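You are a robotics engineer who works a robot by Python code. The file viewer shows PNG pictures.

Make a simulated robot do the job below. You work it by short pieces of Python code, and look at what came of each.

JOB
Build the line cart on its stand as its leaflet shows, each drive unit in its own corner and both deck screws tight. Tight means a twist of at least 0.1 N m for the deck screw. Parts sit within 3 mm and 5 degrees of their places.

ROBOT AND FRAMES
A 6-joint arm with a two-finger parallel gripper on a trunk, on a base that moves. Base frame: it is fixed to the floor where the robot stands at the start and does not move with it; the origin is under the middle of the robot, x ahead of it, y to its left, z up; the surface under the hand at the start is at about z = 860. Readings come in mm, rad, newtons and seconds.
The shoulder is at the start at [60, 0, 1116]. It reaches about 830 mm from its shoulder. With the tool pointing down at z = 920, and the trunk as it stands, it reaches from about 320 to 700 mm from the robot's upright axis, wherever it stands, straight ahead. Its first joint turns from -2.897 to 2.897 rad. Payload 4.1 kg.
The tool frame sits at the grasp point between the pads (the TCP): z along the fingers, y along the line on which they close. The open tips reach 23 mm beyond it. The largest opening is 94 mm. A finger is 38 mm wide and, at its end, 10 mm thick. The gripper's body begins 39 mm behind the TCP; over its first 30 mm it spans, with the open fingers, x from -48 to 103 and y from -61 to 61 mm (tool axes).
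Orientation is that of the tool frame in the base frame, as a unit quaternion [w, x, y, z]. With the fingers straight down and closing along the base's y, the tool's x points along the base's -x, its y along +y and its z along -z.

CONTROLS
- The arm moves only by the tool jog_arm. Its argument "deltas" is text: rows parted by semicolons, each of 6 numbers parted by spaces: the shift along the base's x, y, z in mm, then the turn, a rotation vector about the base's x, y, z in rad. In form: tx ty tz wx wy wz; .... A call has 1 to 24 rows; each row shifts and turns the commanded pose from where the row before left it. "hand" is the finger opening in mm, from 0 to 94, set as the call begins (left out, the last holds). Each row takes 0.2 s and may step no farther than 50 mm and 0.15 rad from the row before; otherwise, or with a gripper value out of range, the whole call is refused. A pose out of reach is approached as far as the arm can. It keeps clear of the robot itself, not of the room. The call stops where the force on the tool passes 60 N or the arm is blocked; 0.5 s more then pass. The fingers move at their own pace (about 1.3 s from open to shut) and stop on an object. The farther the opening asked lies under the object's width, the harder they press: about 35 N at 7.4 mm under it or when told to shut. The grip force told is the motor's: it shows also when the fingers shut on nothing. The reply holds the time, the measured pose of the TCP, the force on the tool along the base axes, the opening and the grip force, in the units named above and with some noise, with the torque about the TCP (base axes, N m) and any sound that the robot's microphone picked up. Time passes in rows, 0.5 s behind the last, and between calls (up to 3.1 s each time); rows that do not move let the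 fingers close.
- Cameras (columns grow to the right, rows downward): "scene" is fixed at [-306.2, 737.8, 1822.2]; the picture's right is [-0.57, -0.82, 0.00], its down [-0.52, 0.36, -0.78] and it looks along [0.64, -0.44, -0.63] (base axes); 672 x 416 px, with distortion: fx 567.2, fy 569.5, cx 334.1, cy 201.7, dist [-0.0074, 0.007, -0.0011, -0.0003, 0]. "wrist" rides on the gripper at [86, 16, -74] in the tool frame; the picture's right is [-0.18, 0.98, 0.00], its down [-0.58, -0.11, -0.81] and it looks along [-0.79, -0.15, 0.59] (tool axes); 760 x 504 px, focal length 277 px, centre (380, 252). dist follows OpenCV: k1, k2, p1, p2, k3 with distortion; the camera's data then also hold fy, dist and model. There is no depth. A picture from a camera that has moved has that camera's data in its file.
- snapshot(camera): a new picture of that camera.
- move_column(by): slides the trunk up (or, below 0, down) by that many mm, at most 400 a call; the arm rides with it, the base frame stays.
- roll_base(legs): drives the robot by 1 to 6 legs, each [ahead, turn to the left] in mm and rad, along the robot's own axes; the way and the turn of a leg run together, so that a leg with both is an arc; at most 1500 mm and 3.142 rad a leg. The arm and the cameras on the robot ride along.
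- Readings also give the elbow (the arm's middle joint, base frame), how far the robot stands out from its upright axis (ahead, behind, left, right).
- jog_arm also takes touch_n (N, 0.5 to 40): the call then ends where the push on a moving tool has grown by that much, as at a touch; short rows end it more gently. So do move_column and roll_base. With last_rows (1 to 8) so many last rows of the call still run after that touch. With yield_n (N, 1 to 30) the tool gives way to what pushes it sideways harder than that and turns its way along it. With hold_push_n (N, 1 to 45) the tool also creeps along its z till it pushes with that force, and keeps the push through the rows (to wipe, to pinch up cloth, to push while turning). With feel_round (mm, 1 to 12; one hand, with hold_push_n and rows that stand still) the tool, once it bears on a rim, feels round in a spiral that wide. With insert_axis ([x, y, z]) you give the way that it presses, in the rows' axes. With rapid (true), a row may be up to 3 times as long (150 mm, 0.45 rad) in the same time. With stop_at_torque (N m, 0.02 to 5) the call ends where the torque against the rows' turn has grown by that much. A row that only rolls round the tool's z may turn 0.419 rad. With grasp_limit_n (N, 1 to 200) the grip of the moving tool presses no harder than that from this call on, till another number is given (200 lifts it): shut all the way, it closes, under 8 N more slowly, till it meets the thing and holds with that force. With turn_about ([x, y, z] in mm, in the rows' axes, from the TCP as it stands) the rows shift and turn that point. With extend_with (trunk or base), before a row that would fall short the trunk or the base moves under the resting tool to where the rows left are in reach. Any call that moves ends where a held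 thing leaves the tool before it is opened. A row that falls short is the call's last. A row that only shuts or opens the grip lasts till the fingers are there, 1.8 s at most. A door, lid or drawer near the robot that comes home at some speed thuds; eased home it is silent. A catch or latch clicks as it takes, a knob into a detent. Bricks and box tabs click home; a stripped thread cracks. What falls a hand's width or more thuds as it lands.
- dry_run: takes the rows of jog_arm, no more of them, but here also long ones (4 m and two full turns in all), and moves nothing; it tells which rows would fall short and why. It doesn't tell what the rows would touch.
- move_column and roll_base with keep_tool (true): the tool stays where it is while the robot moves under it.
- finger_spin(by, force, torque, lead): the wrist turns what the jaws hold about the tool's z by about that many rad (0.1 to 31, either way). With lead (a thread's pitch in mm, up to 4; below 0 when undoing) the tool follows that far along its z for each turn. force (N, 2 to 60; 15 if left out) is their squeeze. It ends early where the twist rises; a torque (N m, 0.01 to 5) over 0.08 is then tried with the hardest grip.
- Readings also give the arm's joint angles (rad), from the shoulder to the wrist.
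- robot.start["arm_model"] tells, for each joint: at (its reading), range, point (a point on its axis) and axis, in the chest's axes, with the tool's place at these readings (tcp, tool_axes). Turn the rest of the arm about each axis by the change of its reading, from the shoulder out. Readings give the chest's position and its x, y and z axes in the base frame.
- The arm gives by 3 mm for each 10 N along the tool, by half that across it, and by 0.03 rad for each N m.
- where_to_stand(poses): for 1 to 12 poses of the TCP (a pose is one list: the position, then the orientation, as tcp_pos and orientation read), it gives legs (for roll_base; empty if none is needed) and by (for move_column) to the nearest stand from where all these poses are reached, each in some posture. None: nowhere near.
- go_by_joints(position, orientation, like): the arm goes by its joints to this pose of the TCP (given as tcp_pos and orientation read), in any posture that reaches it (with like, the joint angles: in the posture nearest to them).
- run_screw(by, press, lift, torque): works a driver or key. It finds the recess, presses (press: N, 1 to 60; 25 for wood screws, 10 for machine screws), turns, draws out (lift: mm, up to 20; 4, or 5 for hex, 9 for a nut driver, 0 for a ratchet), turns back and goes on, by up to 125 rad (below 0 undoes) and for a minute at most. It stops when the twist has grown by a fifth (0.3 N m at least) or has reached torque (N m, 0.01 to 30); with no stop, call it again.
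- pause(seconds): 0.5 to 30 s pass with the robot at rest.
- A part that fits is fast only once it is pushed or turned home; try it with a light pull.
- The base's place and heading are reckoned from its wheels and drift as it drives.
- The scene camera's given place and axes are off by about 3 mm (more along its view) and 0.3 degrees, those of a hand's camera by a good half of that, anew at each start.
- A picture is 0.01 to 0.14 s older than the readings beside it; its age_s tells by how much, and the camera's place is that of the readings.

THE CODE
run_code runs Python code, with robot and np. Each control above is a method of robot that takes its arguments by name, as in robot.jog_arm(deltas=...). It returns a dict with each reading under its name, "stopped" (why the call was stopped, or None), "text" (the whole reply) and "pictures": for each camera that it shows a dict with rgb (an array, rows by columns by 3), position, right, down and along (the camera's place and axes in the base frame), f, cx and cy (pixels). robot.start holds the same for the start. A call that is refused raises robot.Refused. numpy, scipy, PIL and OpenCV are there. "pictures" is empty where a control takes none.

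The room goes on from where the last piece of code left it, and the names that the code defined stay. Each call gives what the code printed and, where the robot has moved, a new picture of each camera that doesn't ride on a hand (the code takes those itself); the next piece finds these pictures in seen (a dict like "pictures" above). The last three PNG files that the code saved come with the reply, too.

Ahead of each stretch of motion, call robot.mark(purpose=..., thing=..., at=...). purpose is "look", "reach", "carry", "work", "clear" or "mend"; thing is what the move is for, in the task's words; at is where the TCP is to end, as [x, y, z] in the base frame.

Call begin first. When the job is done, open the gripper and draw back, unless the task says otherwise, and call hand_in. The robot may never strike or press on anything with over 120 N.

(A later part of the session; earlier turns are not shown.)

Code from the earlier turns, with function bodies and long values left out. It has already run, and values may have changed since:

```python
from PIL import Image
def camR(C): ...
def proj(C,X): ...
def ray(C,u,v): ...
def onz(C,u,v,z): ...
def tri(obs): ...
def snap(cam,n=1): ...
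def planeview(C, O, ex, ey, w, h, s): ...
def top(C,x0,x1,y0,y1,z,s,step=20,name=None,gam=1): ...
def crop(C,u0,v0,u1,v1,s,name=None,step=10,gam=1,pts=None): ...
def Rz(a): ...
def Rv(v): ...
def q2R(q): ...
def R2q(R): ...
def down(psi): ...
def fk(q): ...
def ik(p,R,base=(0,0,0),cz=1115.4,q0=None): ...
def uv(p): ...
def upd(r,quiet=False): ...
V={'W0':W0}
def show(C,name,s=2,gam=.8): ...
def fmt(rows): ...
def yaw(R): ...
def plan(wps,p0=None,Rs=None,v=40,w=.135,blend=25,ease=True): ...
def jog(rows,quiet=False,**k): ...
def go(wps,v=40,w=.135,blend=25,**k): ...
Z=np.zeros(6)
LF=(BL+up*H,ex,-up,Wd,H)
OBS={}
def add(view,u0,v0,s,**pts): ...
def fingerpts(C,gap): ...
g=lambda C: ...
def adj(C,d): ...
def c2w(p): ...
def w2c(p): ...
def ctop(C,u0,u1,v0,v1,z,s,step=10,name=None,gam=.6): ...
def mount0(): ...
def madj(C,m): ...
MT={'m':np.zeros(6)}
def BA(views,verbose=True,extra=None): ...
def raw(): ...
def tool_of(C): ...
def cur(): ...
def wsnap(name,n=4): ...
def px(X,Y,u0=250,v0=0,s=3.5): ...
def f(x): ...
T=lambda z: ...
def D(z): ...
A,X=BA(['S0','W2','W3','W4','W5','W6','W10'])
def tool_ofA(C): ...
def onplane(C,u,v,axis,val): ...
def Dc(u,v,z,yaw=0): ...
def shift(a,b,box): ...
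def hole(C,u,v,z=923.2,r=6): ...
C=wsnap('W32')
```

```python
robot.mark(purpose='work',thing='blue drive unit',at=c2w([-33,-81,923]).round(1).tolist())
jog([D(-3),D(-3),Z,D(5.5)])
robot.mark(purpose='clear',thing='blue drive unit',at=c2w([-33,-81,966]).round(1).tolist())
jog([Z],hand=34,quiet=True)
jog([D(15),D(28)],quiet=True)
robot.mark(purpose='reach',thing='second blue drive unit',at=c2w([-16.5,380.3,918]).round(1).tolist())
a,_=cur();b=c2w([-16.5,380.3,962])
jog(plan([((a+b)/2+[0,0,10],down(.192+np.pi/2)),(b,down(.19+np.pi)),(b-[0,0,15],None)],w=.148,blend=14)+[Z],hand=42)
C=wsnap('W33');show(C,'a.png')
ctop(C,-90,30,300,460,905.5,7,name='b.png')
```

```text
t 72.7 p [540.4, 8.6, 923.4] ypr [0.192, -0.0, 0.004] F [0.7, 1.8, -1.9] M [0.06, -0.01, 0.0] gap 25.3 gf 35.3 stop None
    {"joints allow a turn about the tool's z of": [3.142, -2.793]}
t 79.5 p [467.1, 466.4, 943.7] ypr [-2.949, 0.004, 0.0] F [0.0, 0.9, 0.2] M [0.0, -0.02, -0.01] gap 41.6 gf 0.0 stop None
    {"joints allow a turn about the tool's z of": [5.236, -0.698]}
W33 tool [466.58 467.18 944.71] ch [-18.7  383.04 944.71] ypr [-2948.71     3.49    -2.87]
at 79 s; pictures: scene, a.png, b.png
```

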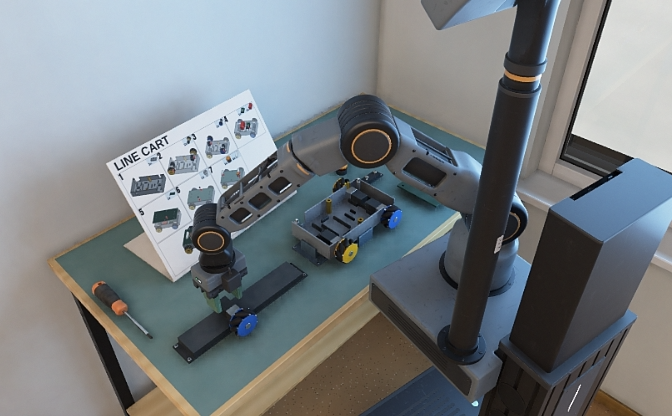

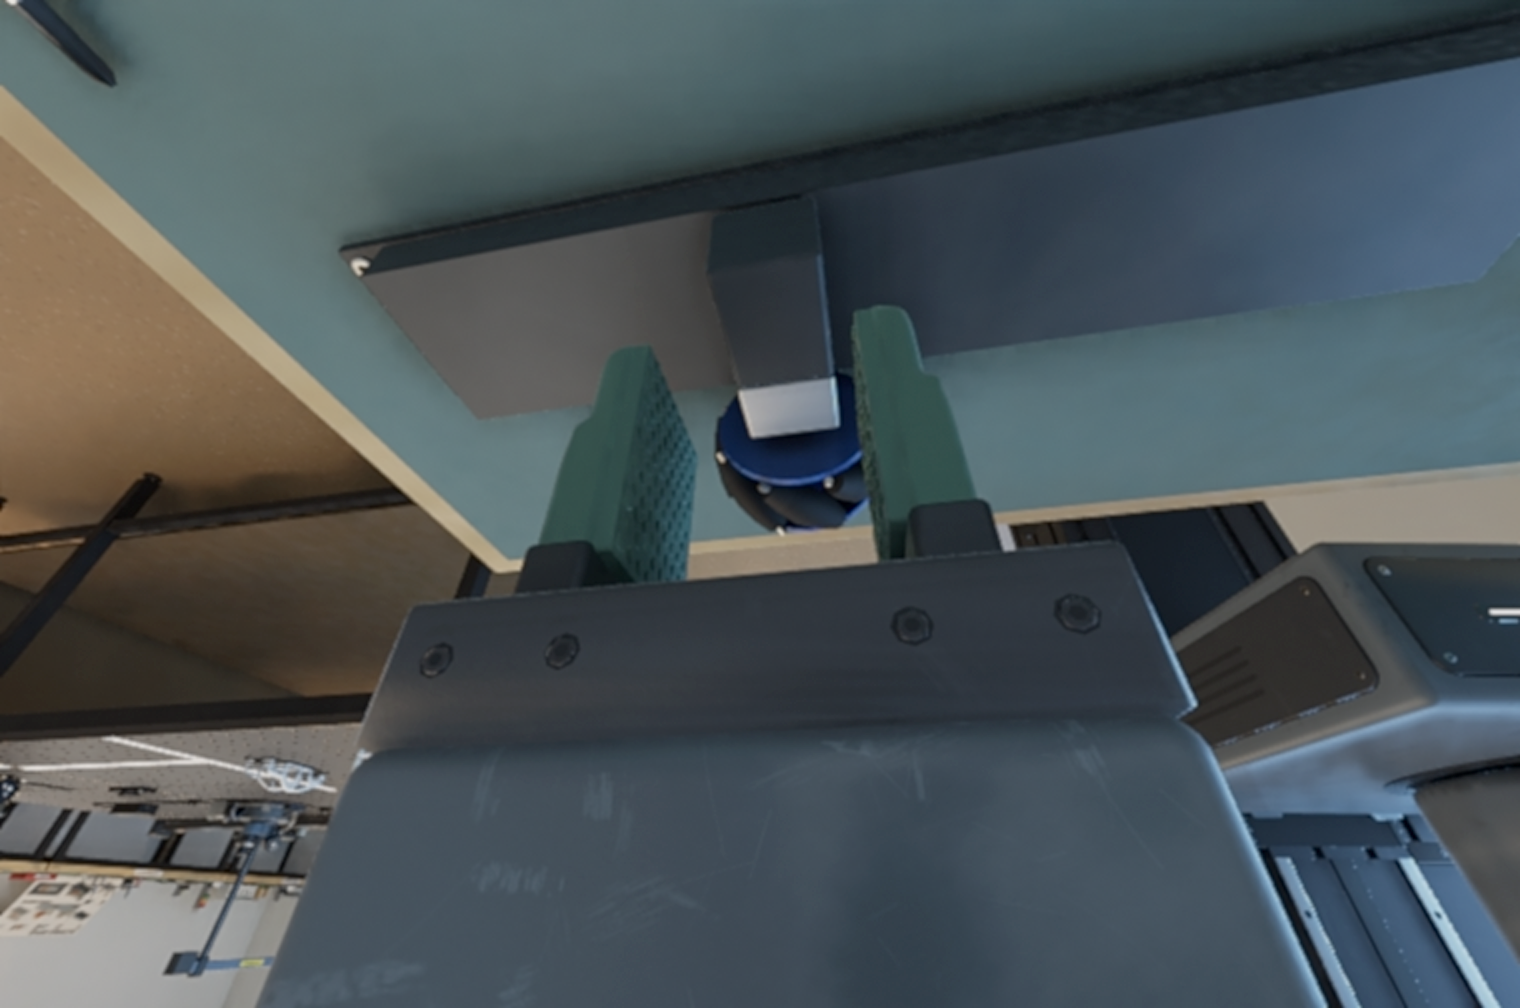

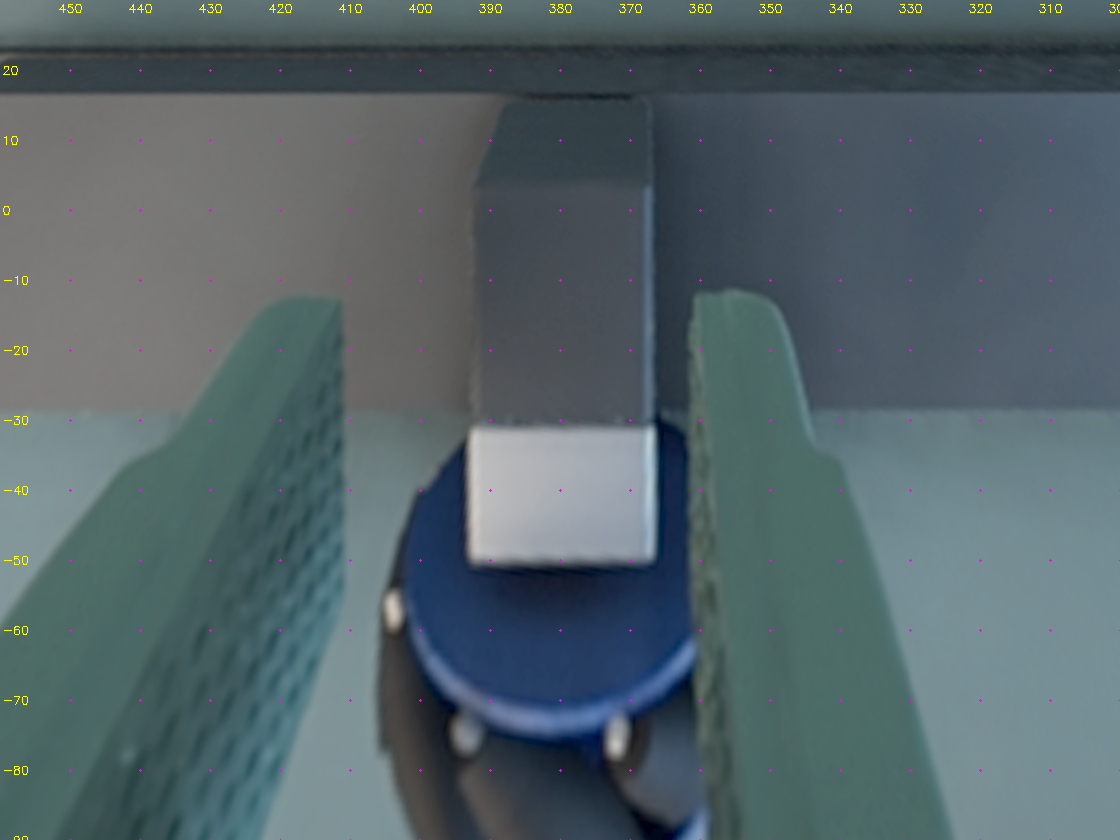

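```python
go([(c2w([-16.8,379.6,918]),down(.192+np.pi))],v=14)
jog([Z],hand=0)
C=wsnap('W34');ctop(C,-90,30,300,460,905.5,7,name='a.png')
robot.mark(purpose='carry',thing='second blue drive unit',at=c2w([27.2,83,923]).round(1).tolist())
p,R=cur()
a=p+[0,0,45];b=c2w([27.2,83,1000]);m=(a+b)/2;m[2]=1000
jog(plan([(a,None),(m,down(.194+np.pi/2)),(b,down(.195)),(b-[0,0,18],None)],v=30,w=.148,blend=14)+[Z])
C=wsnap('W35');show(C,'b.png');print(hole(C,53.3,0))
a=ctop(C,-30,75,-25,125,923.2,5);b=ctop(C,-30,75,-25,125,884.4,5)
Image.fromarray(np.hstack([a,b])).save('c.png')
```

```text
t 80.3 p [470.6, 463.7, 918.3] ypr [-2.951, -0.002, 0.004] F [-0.1, 0.8, 0.4] M [0.01, -0.01, 0.03] gap 41.6 gf 0.1 stop None
    {"joints allow a turn about the tool's z of": [5.236, -0.698]}
t 81.4 p [470.7, 464.1, 918.3] ypr [-2.951, -0.003, 0.006] F [-0.4, 0.1, -0.5] M [-0.04, 0.0, 0.01] gap 25.6 gf 35.5 stop None
    {'mean force': [0.15, -0.22, -0.03], "joints allow a turn about the tool's z of": [5.236, -0.698]}
W34 tool [468.9  464.36 917.9 ] ch [-16.95 379.83 917.9 ] ypr [-2949.73    -1.09     4.49]
t 87.3 p [571.7, 180.6, 982.7] ypr [0.196, 0.0, -0.004] F [-0.6, -0.2, -1.7] M [0.0, 0.08, 0.01] gap 25.6 gf 35.0 stop None
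    {"joints allow a turn about the tool's z of": [2.618, -3.142]}
W35 tool [571.23 181.36 981.77] ch [ 29.49  82.51 981.77] ypr [195.33  -1.22  -3.31]
[52.28  1.65  5.03]
at 87 s; pictures: scene, a.png, b.png, c.png
```

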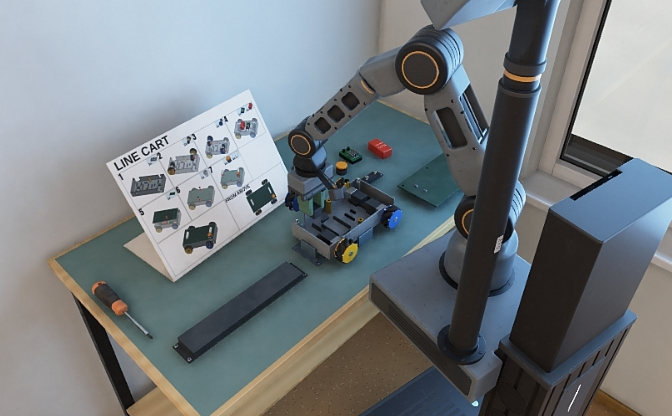

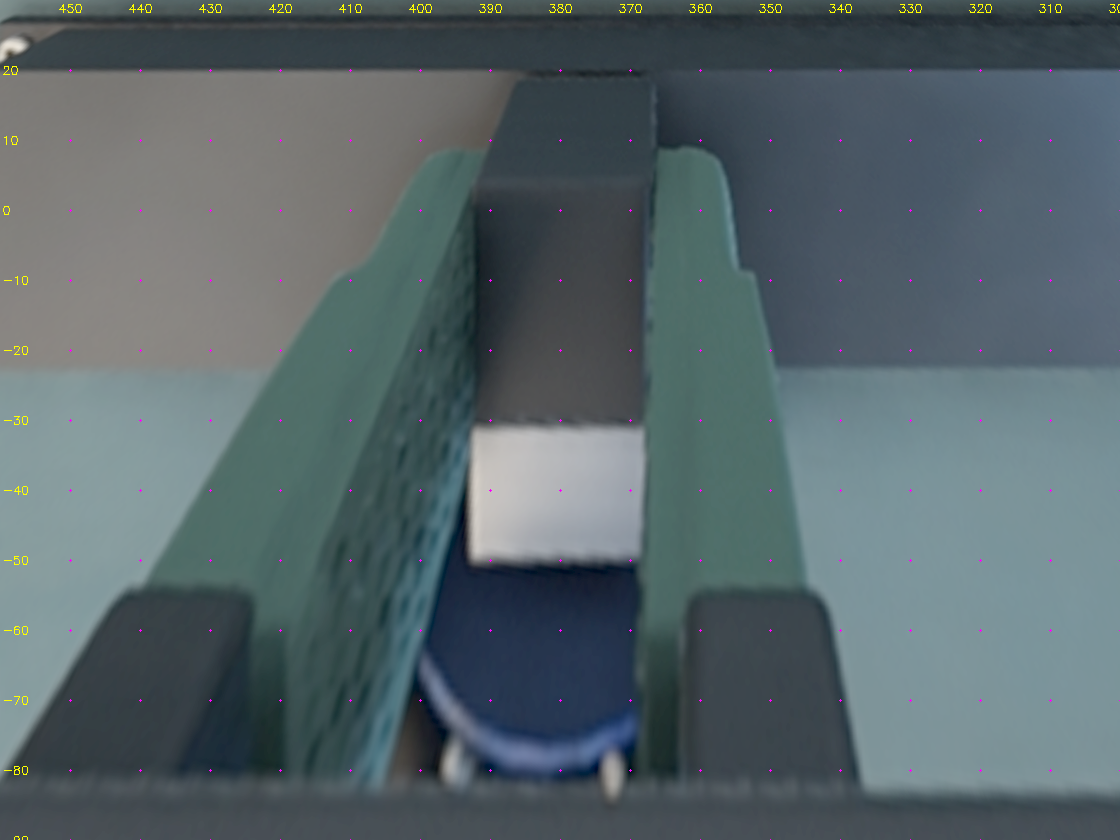

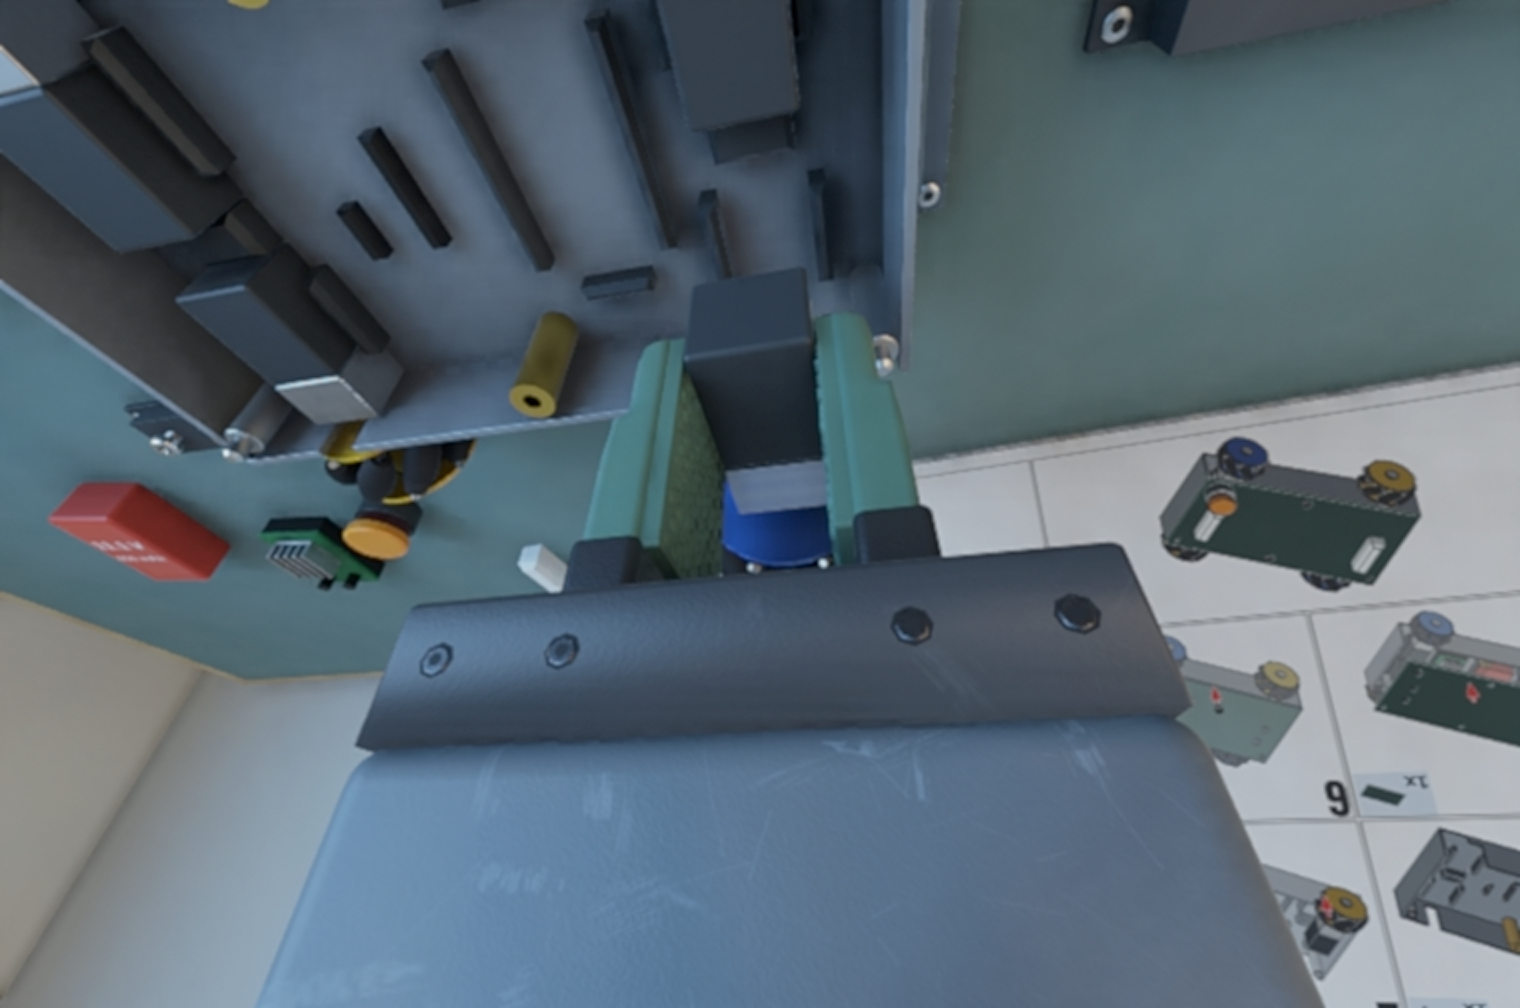

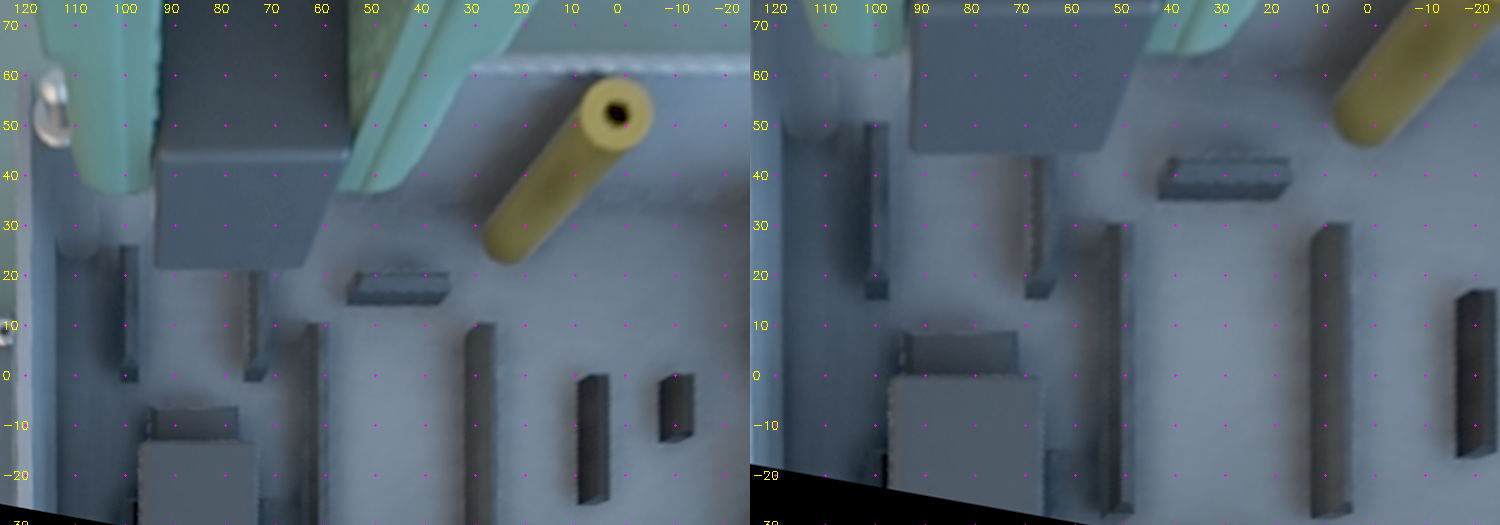

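```python
jog([Dc(-1.7,.5,-8),Dc(-1.6,.4,-9),Z])
C=wsnap('W36');print(hole(C,53.3,0))
a=ctop(C,-30,75,-25,125,923.2,5);b=ctop(C,-30,75,-25,125,884.4,5)
Image.fromarray(np.hstack([a,b])).save('c.png')
```

```text
t 88.2 p [568.4, 180.8, 964.8] ypr [0.196, 0.0, -0.004] F [0.6, -0.7, -1.0] M [-0.05, 0.0, -0.01] gap 25.6 gf 35.2 stop None
    {"joints allow a turn about the tool's z of": [2.618, -3.316]}
W36 tool [569.52 181.62 965.07] ch [ 27.86  83.09 965.07] ypr [196.63   0.16  -4.88]
[55.61 -0.07  5.  ]
at 88 s; pictures: scene, c.png
```

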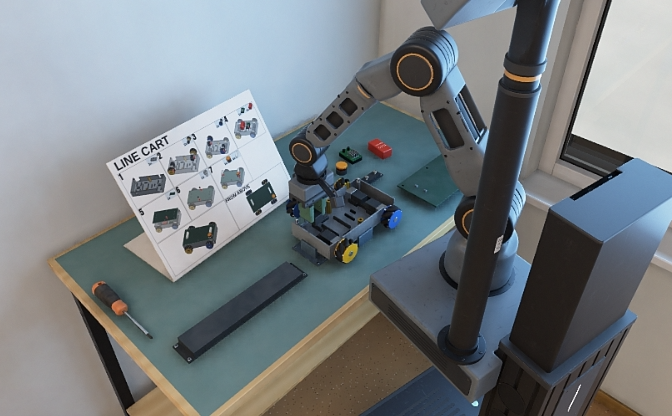

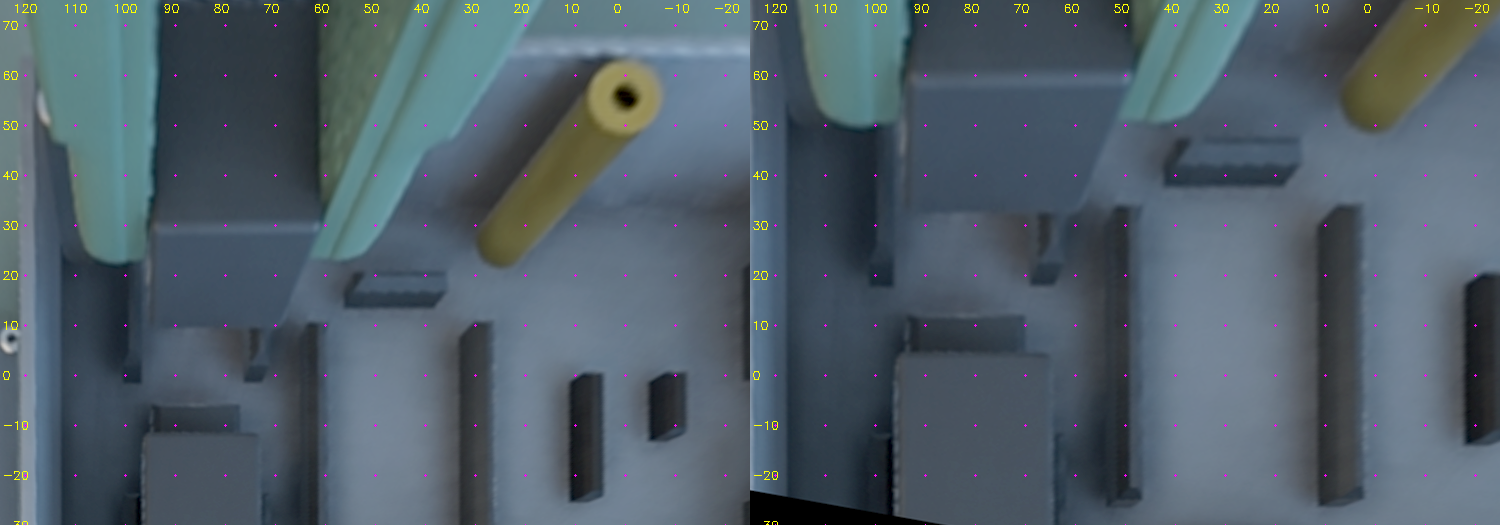

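```python
r=jog([Dc(.2,-.4,-3)]+[D(-5)]*7+[D(-3)]*3,touch_n=7)
C=wsnap('W37');show(C,'a.png')
```

```text
t 91.1 p [568.8, 180.9, 923.3] ypr [0.196, -0.004, -0.002] F [0.8, -0.4, -3.2] M [0.06, -0.01, -0.03] gap 25.6 gf 34.8 stop stopped in row 11: the force on the tool changed by as much as was asked; the commanded pose now lies on the row's line, as far along as the tool got
    {"joints allow a turn about the tool's z of": [2.618, -3.316], 'stopped in row 11': "the force on the tool changed by as much as was asked; the commanded pose now lies on the row's line, as far along as the tool got"}
STOPPED stopped in row 11: the force on the tool changed by as much as was asked; the commanded pose now lies on the row's line, as far along as the tool got
W37 tool [568.89 181.39 923.29] ch [ 27.2   82.98 923.29] ypr [195.97  -4.28  -1.13]
at 91 s; pictures: scene, a.png
```

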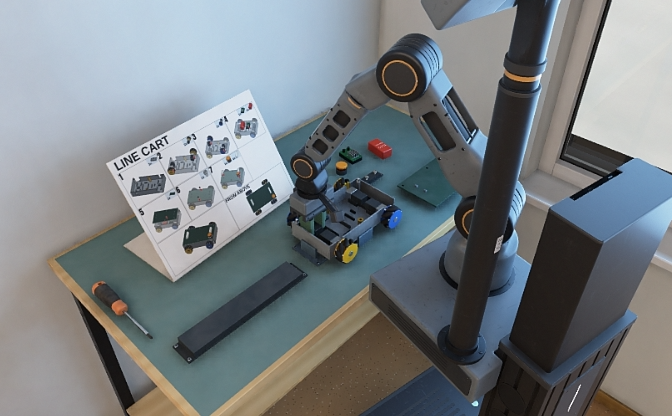

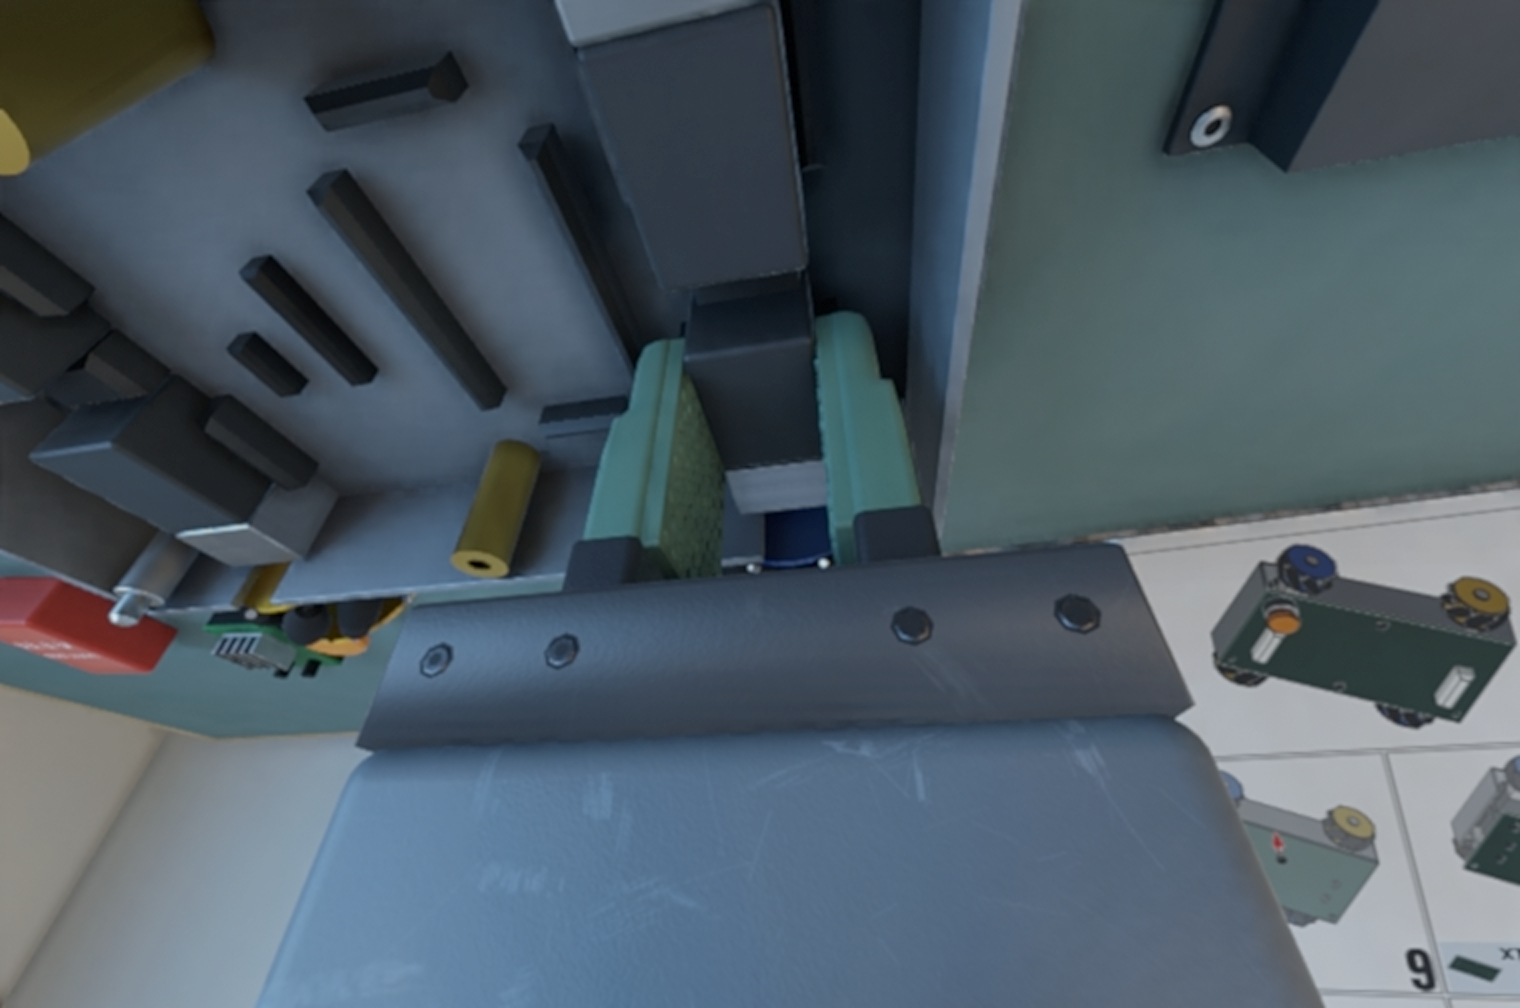

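```python
robot.mark(purpose='work',thing='second blue drive unit',at=c2w([27.2,83,923]).round(1).tolist())
jog([D(-3),D(-3),Z,D(5)])
robot.mark(purpose='clear',thing='second blue drive unit',at=c2w([27.2,83,966]).round(1).tolist())
jog([Z],hand=33)
def cam(k): return V[k] if k[0]=='S' else madj(V[k],MT['m'])
def around(k,P,h,s,gam=.6,pts=None,step=10):
    C=A[k] if k in A else cam(k); u,v=proj(C,P)[0]; u0=int(np.clip(round(u-h),0,C['rgb'].shape[1]-2*h));v0=int(np.clip(round(v-h),0,C['rgb'].shape[0]-2*h))
    print(k,u0,v0,s); return crop(C,u0,v0,u0+2*h,v0+2*h,s,gam=gam,pts=pts,step=step)
def grid(ims,n,name):
    while len(ims)%n: ims.append(ims[0]*0)
    Image.fromarray(np.vstack([np.hstack(ims[i:i+n]) for i in range(0,len(ims),n)])).save(name)
grid([around(k,[797,-103,872],31,8) for k in ('S0','W1','W3','W22','W35','W4')],3,'a.png')
grid([around(k,[770,-190,875],50,5) for k in ('S0','W1','W3','W22','W35','W4')],3,'b.png')
O,ex,ey,Wd,H=LF
grid([planeview(cam(k),O+ex*315+ey*20,ex,ey,115,110,6) for k in ('W0','W1','S0')],2,'c.png')
```

```text
t 92.1 p [568.8, 180.9, 923.2] ypr [0.194, -0.006, 0.001] F [1.5, 1.4, 0.2] M [0.03, 0.0, 0.02] gap 25.6 gf 35.5 stop None
    {"joints allow a turn about the tool's z of": [2.618, -3.316]}
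t 93.0 p [568.3, 179.6, 921.4] ypr [0.194, 0.0, -0.002] F [-0.7, -0.9, -0.3] M [-0.02, 0.02, 0.0] gap 32.8 gf 0.1 stop None
    {'mean force': [1.08, 0.23, 0.63], "joints allow a turn about the tool's z of": [2.618, -3.316]}
S0 319 124 8
W1 426 189 8
W3 212 240 8
W22 249 235 8
W35 129 247 8
W4 126 254 8
S0 329 99 5
W1 351 167 5
W3 130 214 5
W22 146 204 5
W35 23 218 5
W4 37 228 5
at 93 s; pictures: scene, a.png, b.png, c.png
```

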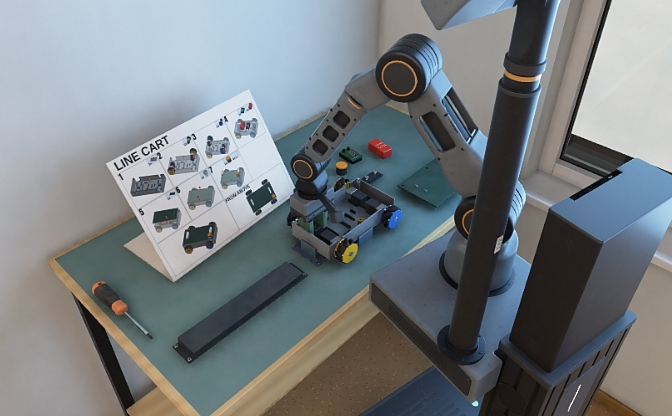

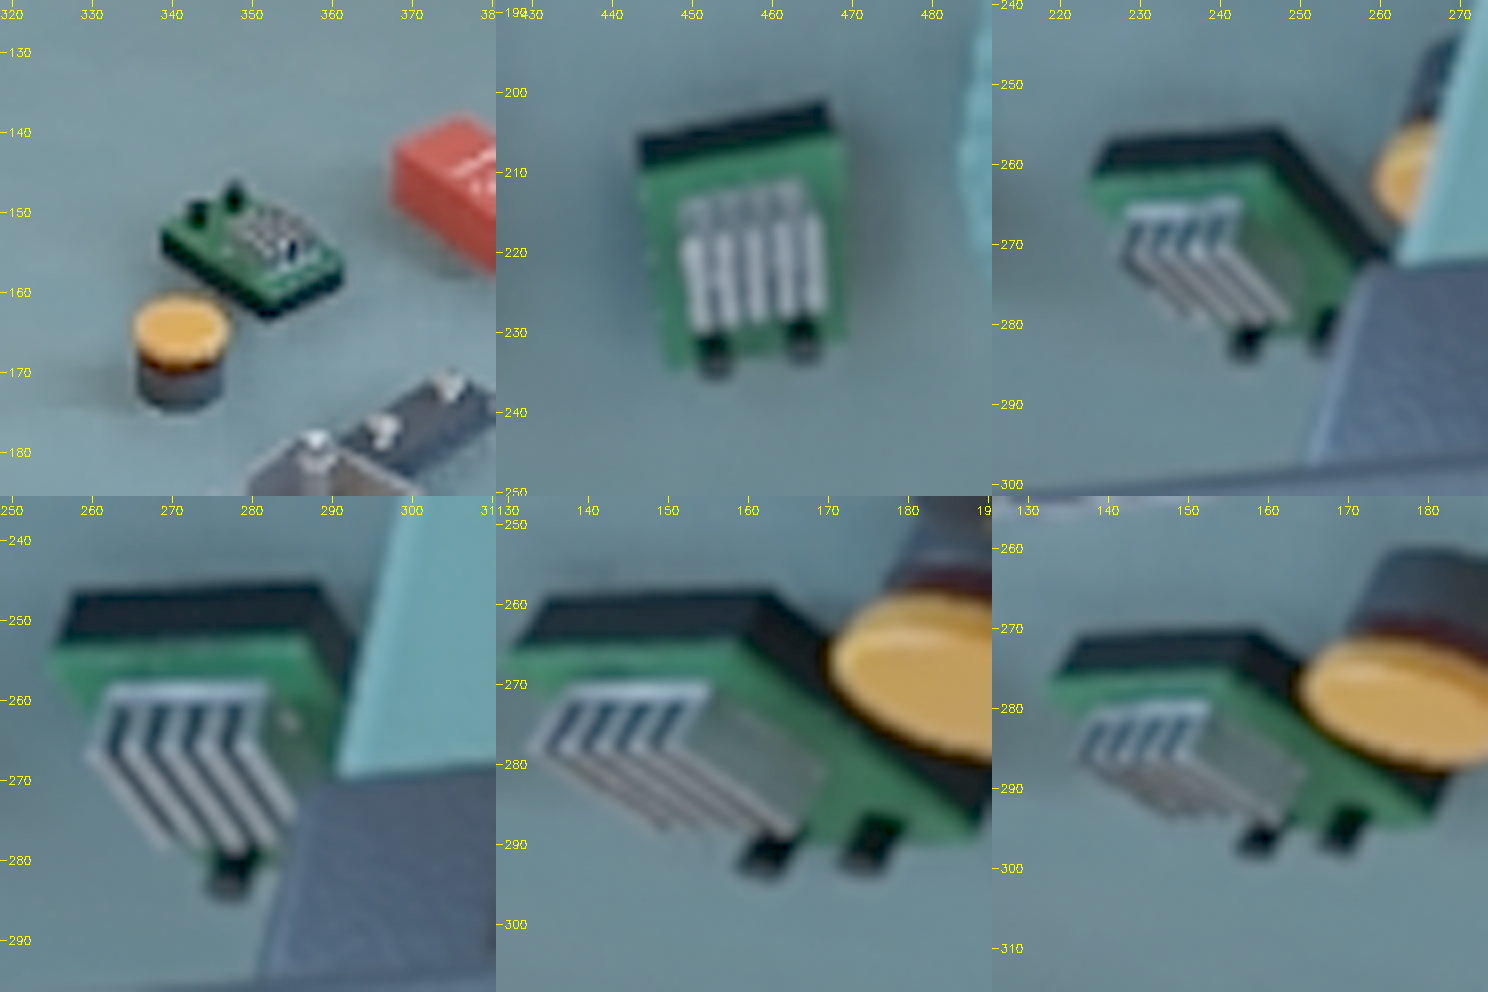

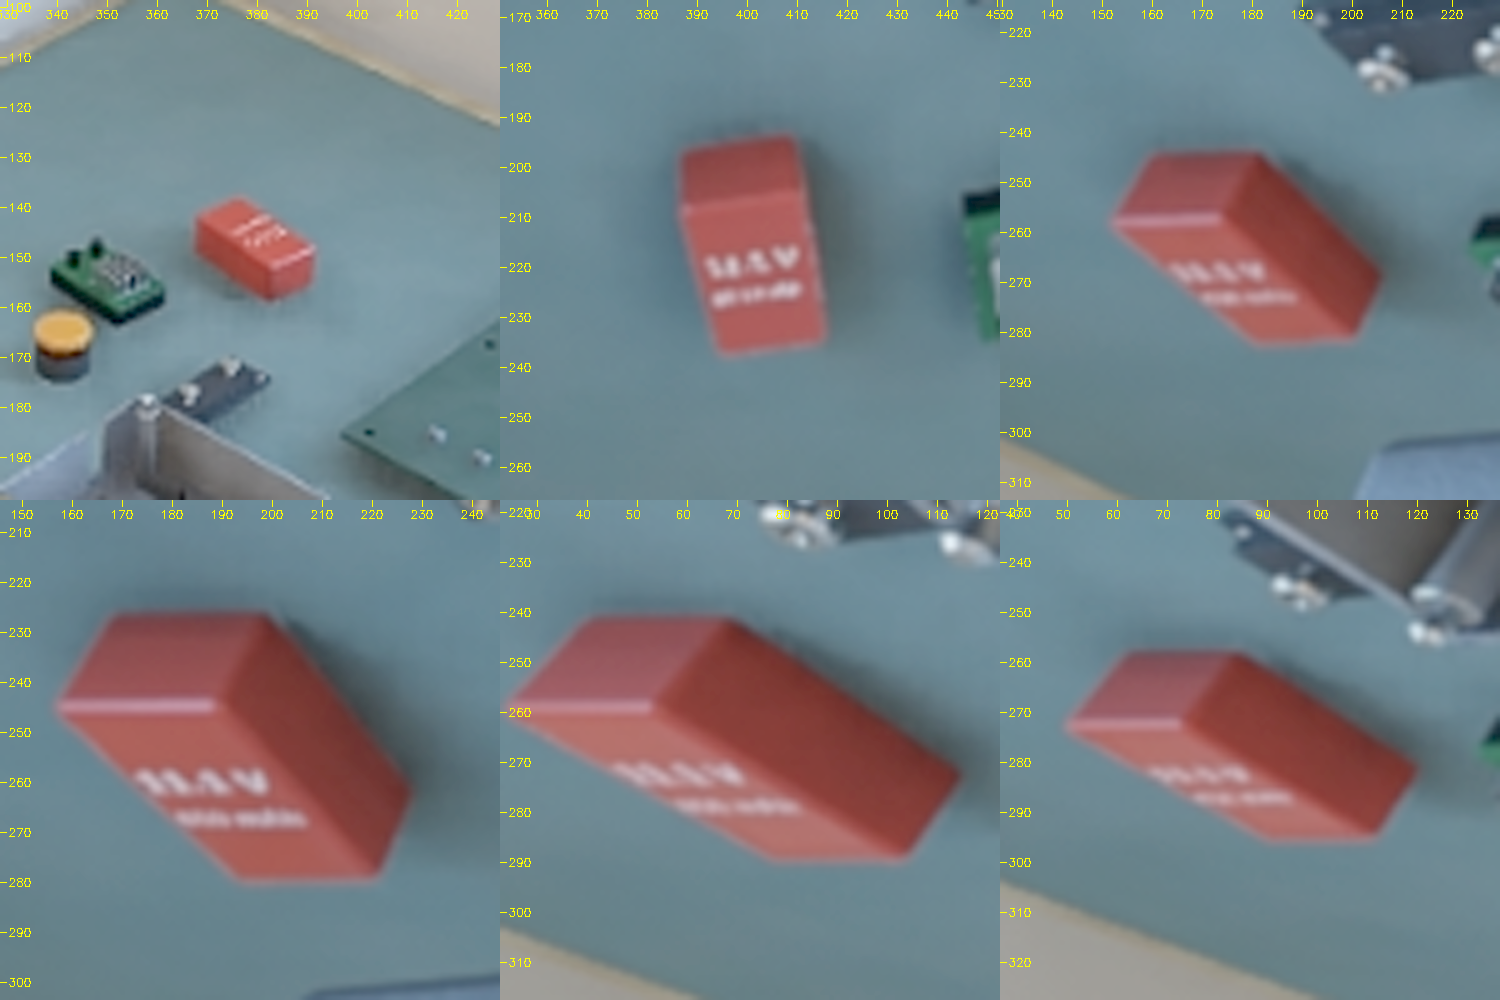

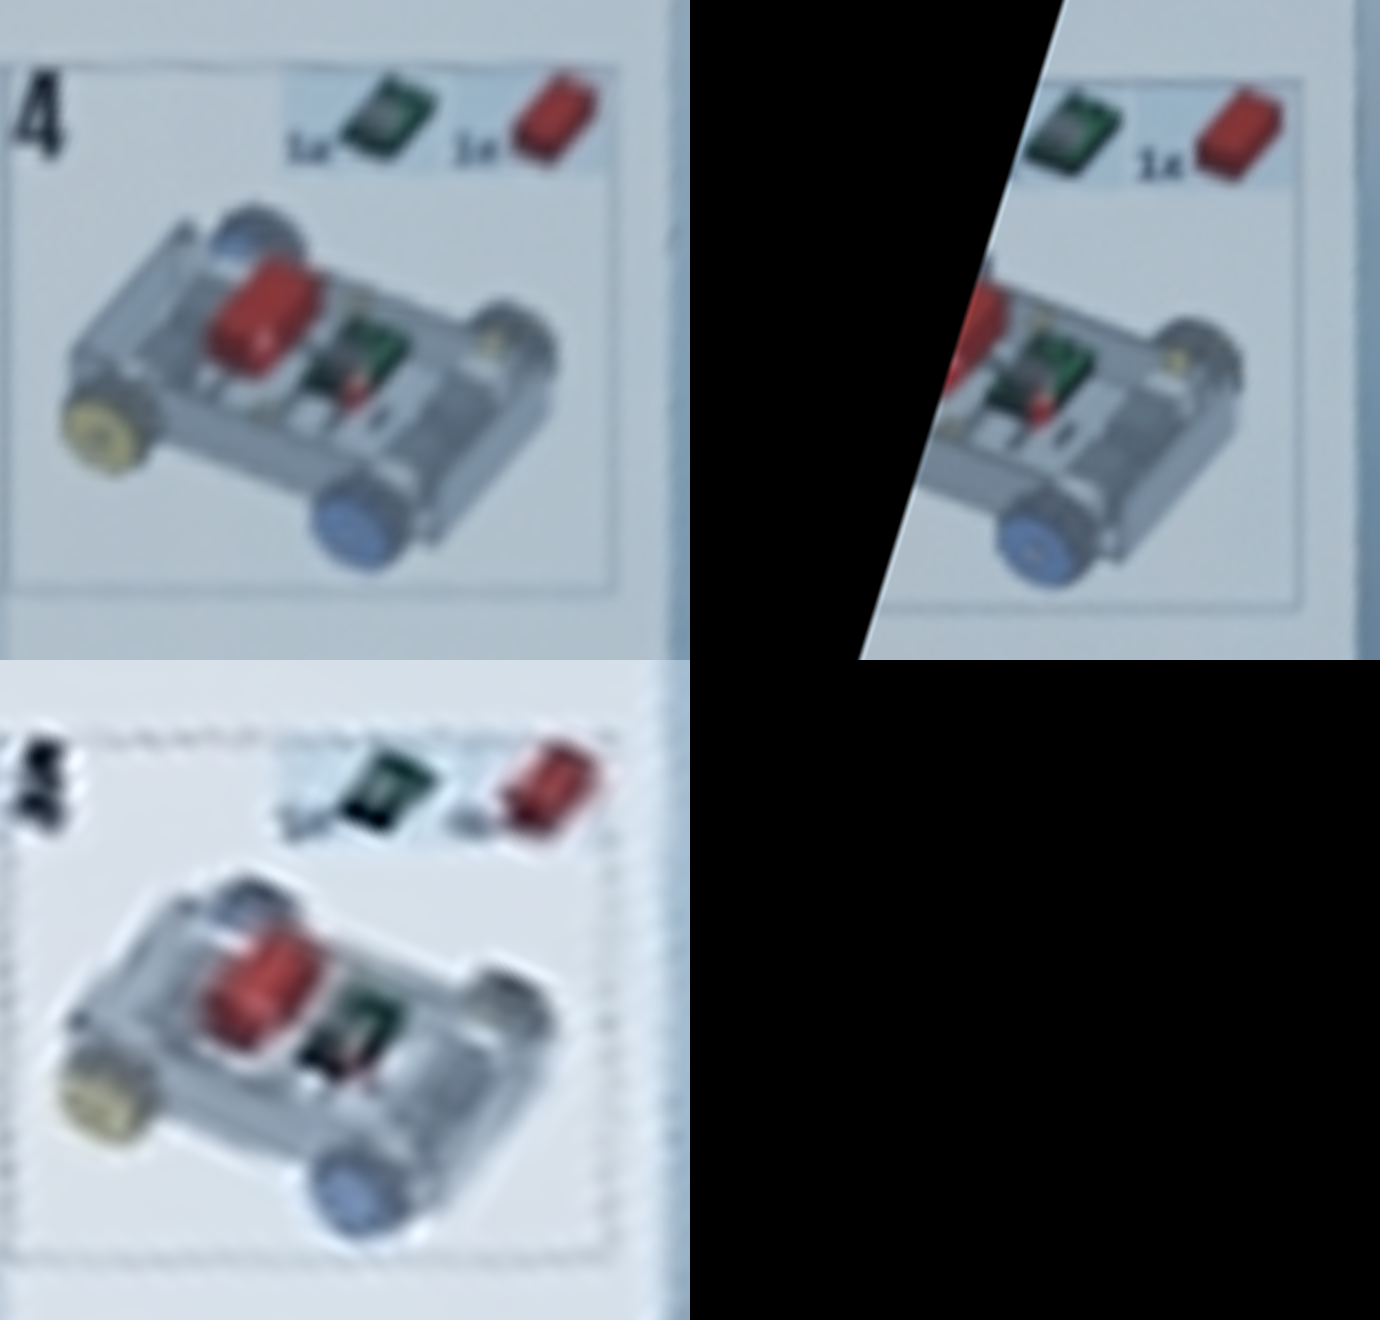

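```python
def addt(view,u0,v0,s,ox,oy,pre,**pts): add(view,u0,v0,s,**{pre+k:(x-ox,y-oy) for k,(x,y) in pts.items()})
addt('W1',426,189,8,496,0,'bo',nbR=(637,134),nbL=(828,98),ntR=(637,178),ntL=(848,142),ftR=(668,371),ftL=(848,340))
addt('W3',212,240,8,992,0,'bo',nbR=(1108,130),nbL=(1281,124),ntR=(1087,180),ntL=(1262,177))
addt('W22',249,235,8,0,496,'bo',nbR=(72,590),nbL=(323,580),ntR=(45,657),ntL=(300,650))
addt('W35',129,247,8,496,496,'bo',nbR=(547,595),nbL=(777,590),ntR=(503,660),ntL=(735,655),ftL=(978,836))
addt('W4',126,254,8,992,496,'bo',nbR=(1079,635),nbL=(1258,628),ntR=(1046,686),ftL=(1432,819))
addt('W1',351,167,5,500,0,'ba',nbR=(679,148),nbL=(797,133),ntR=(678,208),ntL=(805,191),ftR=(718,358),ftL=(829,342))
addt('W3',130,214,5,1000,0,'ba',nbR=(1152,153),nbL=(1262,150),ntR=(1108,223),ntL=(1222,218),ftR=(1256,347),ftL=(1356,342),fbL=(1385,274))
addt('W22',146,204,5,0,500,'ba',nbR=(114,611),nbL=(267,610),ntR=(52,708),ntL=(214,706),ftR=(238,883),ftL=(379,882),fbL=(416,790))
addt('W35',23,218,5,500,500,'ba',nbR=(590,616),nbL=(727,615),ntL=(652,707),ftR=(775,862),ftL=(906,862),fbL=(965,772))
addt('W4',37,228,5,1000,500,'ba',nbR=(1130,651),nbL=(1240,651),ntR=(1062,725),ntL=(1180,724),ftR=(1268,841),ftL=(1375,840),fbL=(1421,767))
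def ca(k): return A[k] if k in A else cam(k)
def triall(pre):
    out={}
    for n,o in OBS.items():
        if n.startswith(pre) and len(o)>1:
            P,e=tri([(ca(k),*p) for k,p in o.items()]); out[n[len(pre):]]=P; print(n,P,np.round(e,1))
    return out
BO=triall('bo');BT=triall('ba')
print(onz(cam('W1'),*OBS['boftR']['W1'],BO['ftL'][2]))
```

```text
bonbR [ 771.08 -123.78  860.73] [0.6 0.8 1.4 0.5 0.9]
bonbL [768.76 -87.33 860.65] [1.  0.4 0.7 0.9 0.6]
bontR [ 772.12 -125.08  871.88] [0.8 0.9 1.5 0.2 0.7]
bontL [766.96 -86.65 874.21] [0.9 0.5 1.5 1.2]
boftL [826.63 -81.67 872.38] [0.4 0.3 0.2]
banbR [ 737.52 -208.25  860.03] [1.2 0.5 0.8 0.6 0.9]
banbL [ 734.58 -172.6   862.19] [0.3 0.6 1.3 1.1 0.8]
bantR [ 737.01 -208.65  886.29] [1.3 0.5 1.  0.4]
bantL [ 733.7  -172.1   887.92] [0.6 0.1 2.  1.  0.6]
baftR [ 805.49 -206.87  887.27] [0.4 1.1 0.6 0.8 0.3]
baftL [ 802.11 -170.43  888.48] [0.4 0.3 1.1 0.7 0.4]
bafbL [ 805.06 -173.21  860.01] [0.5 0.4 1.  0.1]
[ 830.79 -118.65  872.38]
at 93 s; pictures: none, as the robot has not moved
```

```python
robot.mark(purpose='reach',thing='driver board',at=[799,-103.5,886.5])
p,R=cur()
jog(plan([(p+[0,0,58],None),([690,32,975],down(.145))],v=34,blend=12)+[Z])
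C=wsnap('W38');show(C,'a.png')
jog(plan([([797,-102,962],down(.10)),([799,-103.5,930],None)],v=34,blend=14)+[Z],hand=54)
C=wsnap('W39');show(C,'b.png')
top(C,720,870,-230,0,872.5,6,10,'c.png',gam=.6)
```

```text
t 95.4 p [690.2, 31.3, 974.6] ypr [0.144, -0.0, 0.002] F [0.1, -1.5, -0.3] M [0.01, -0.01, 0.01] gap 32.8 gf 0.1 stop None
    {"joints allow a turn about the tool's z of": [2.967, -2.793]}
W38 tool [688.58  30.67 974.92] ch [115.92 -87.81 974.92] ypr [145.25   0.18   3.42]
t 97.3 p [800.6, -100.6, 931.5] ypr [0.102, -0.006, -0.0] F [0.3, -0.4, -0.5] M [0.0, -0.03, 0.01] gap 53.9 gf 0.1 stop None
    {"joints allow a turn about the tool's z of": [3.142, -2.618]}
W39 tool [ 801.38 -100.31  931.89] ch [ 201.66 -237.91  931.89] ypr [102.37  -4.05  -3.4 ]
at 97 s; pictures: scene, a.png, b.png, c.png
```

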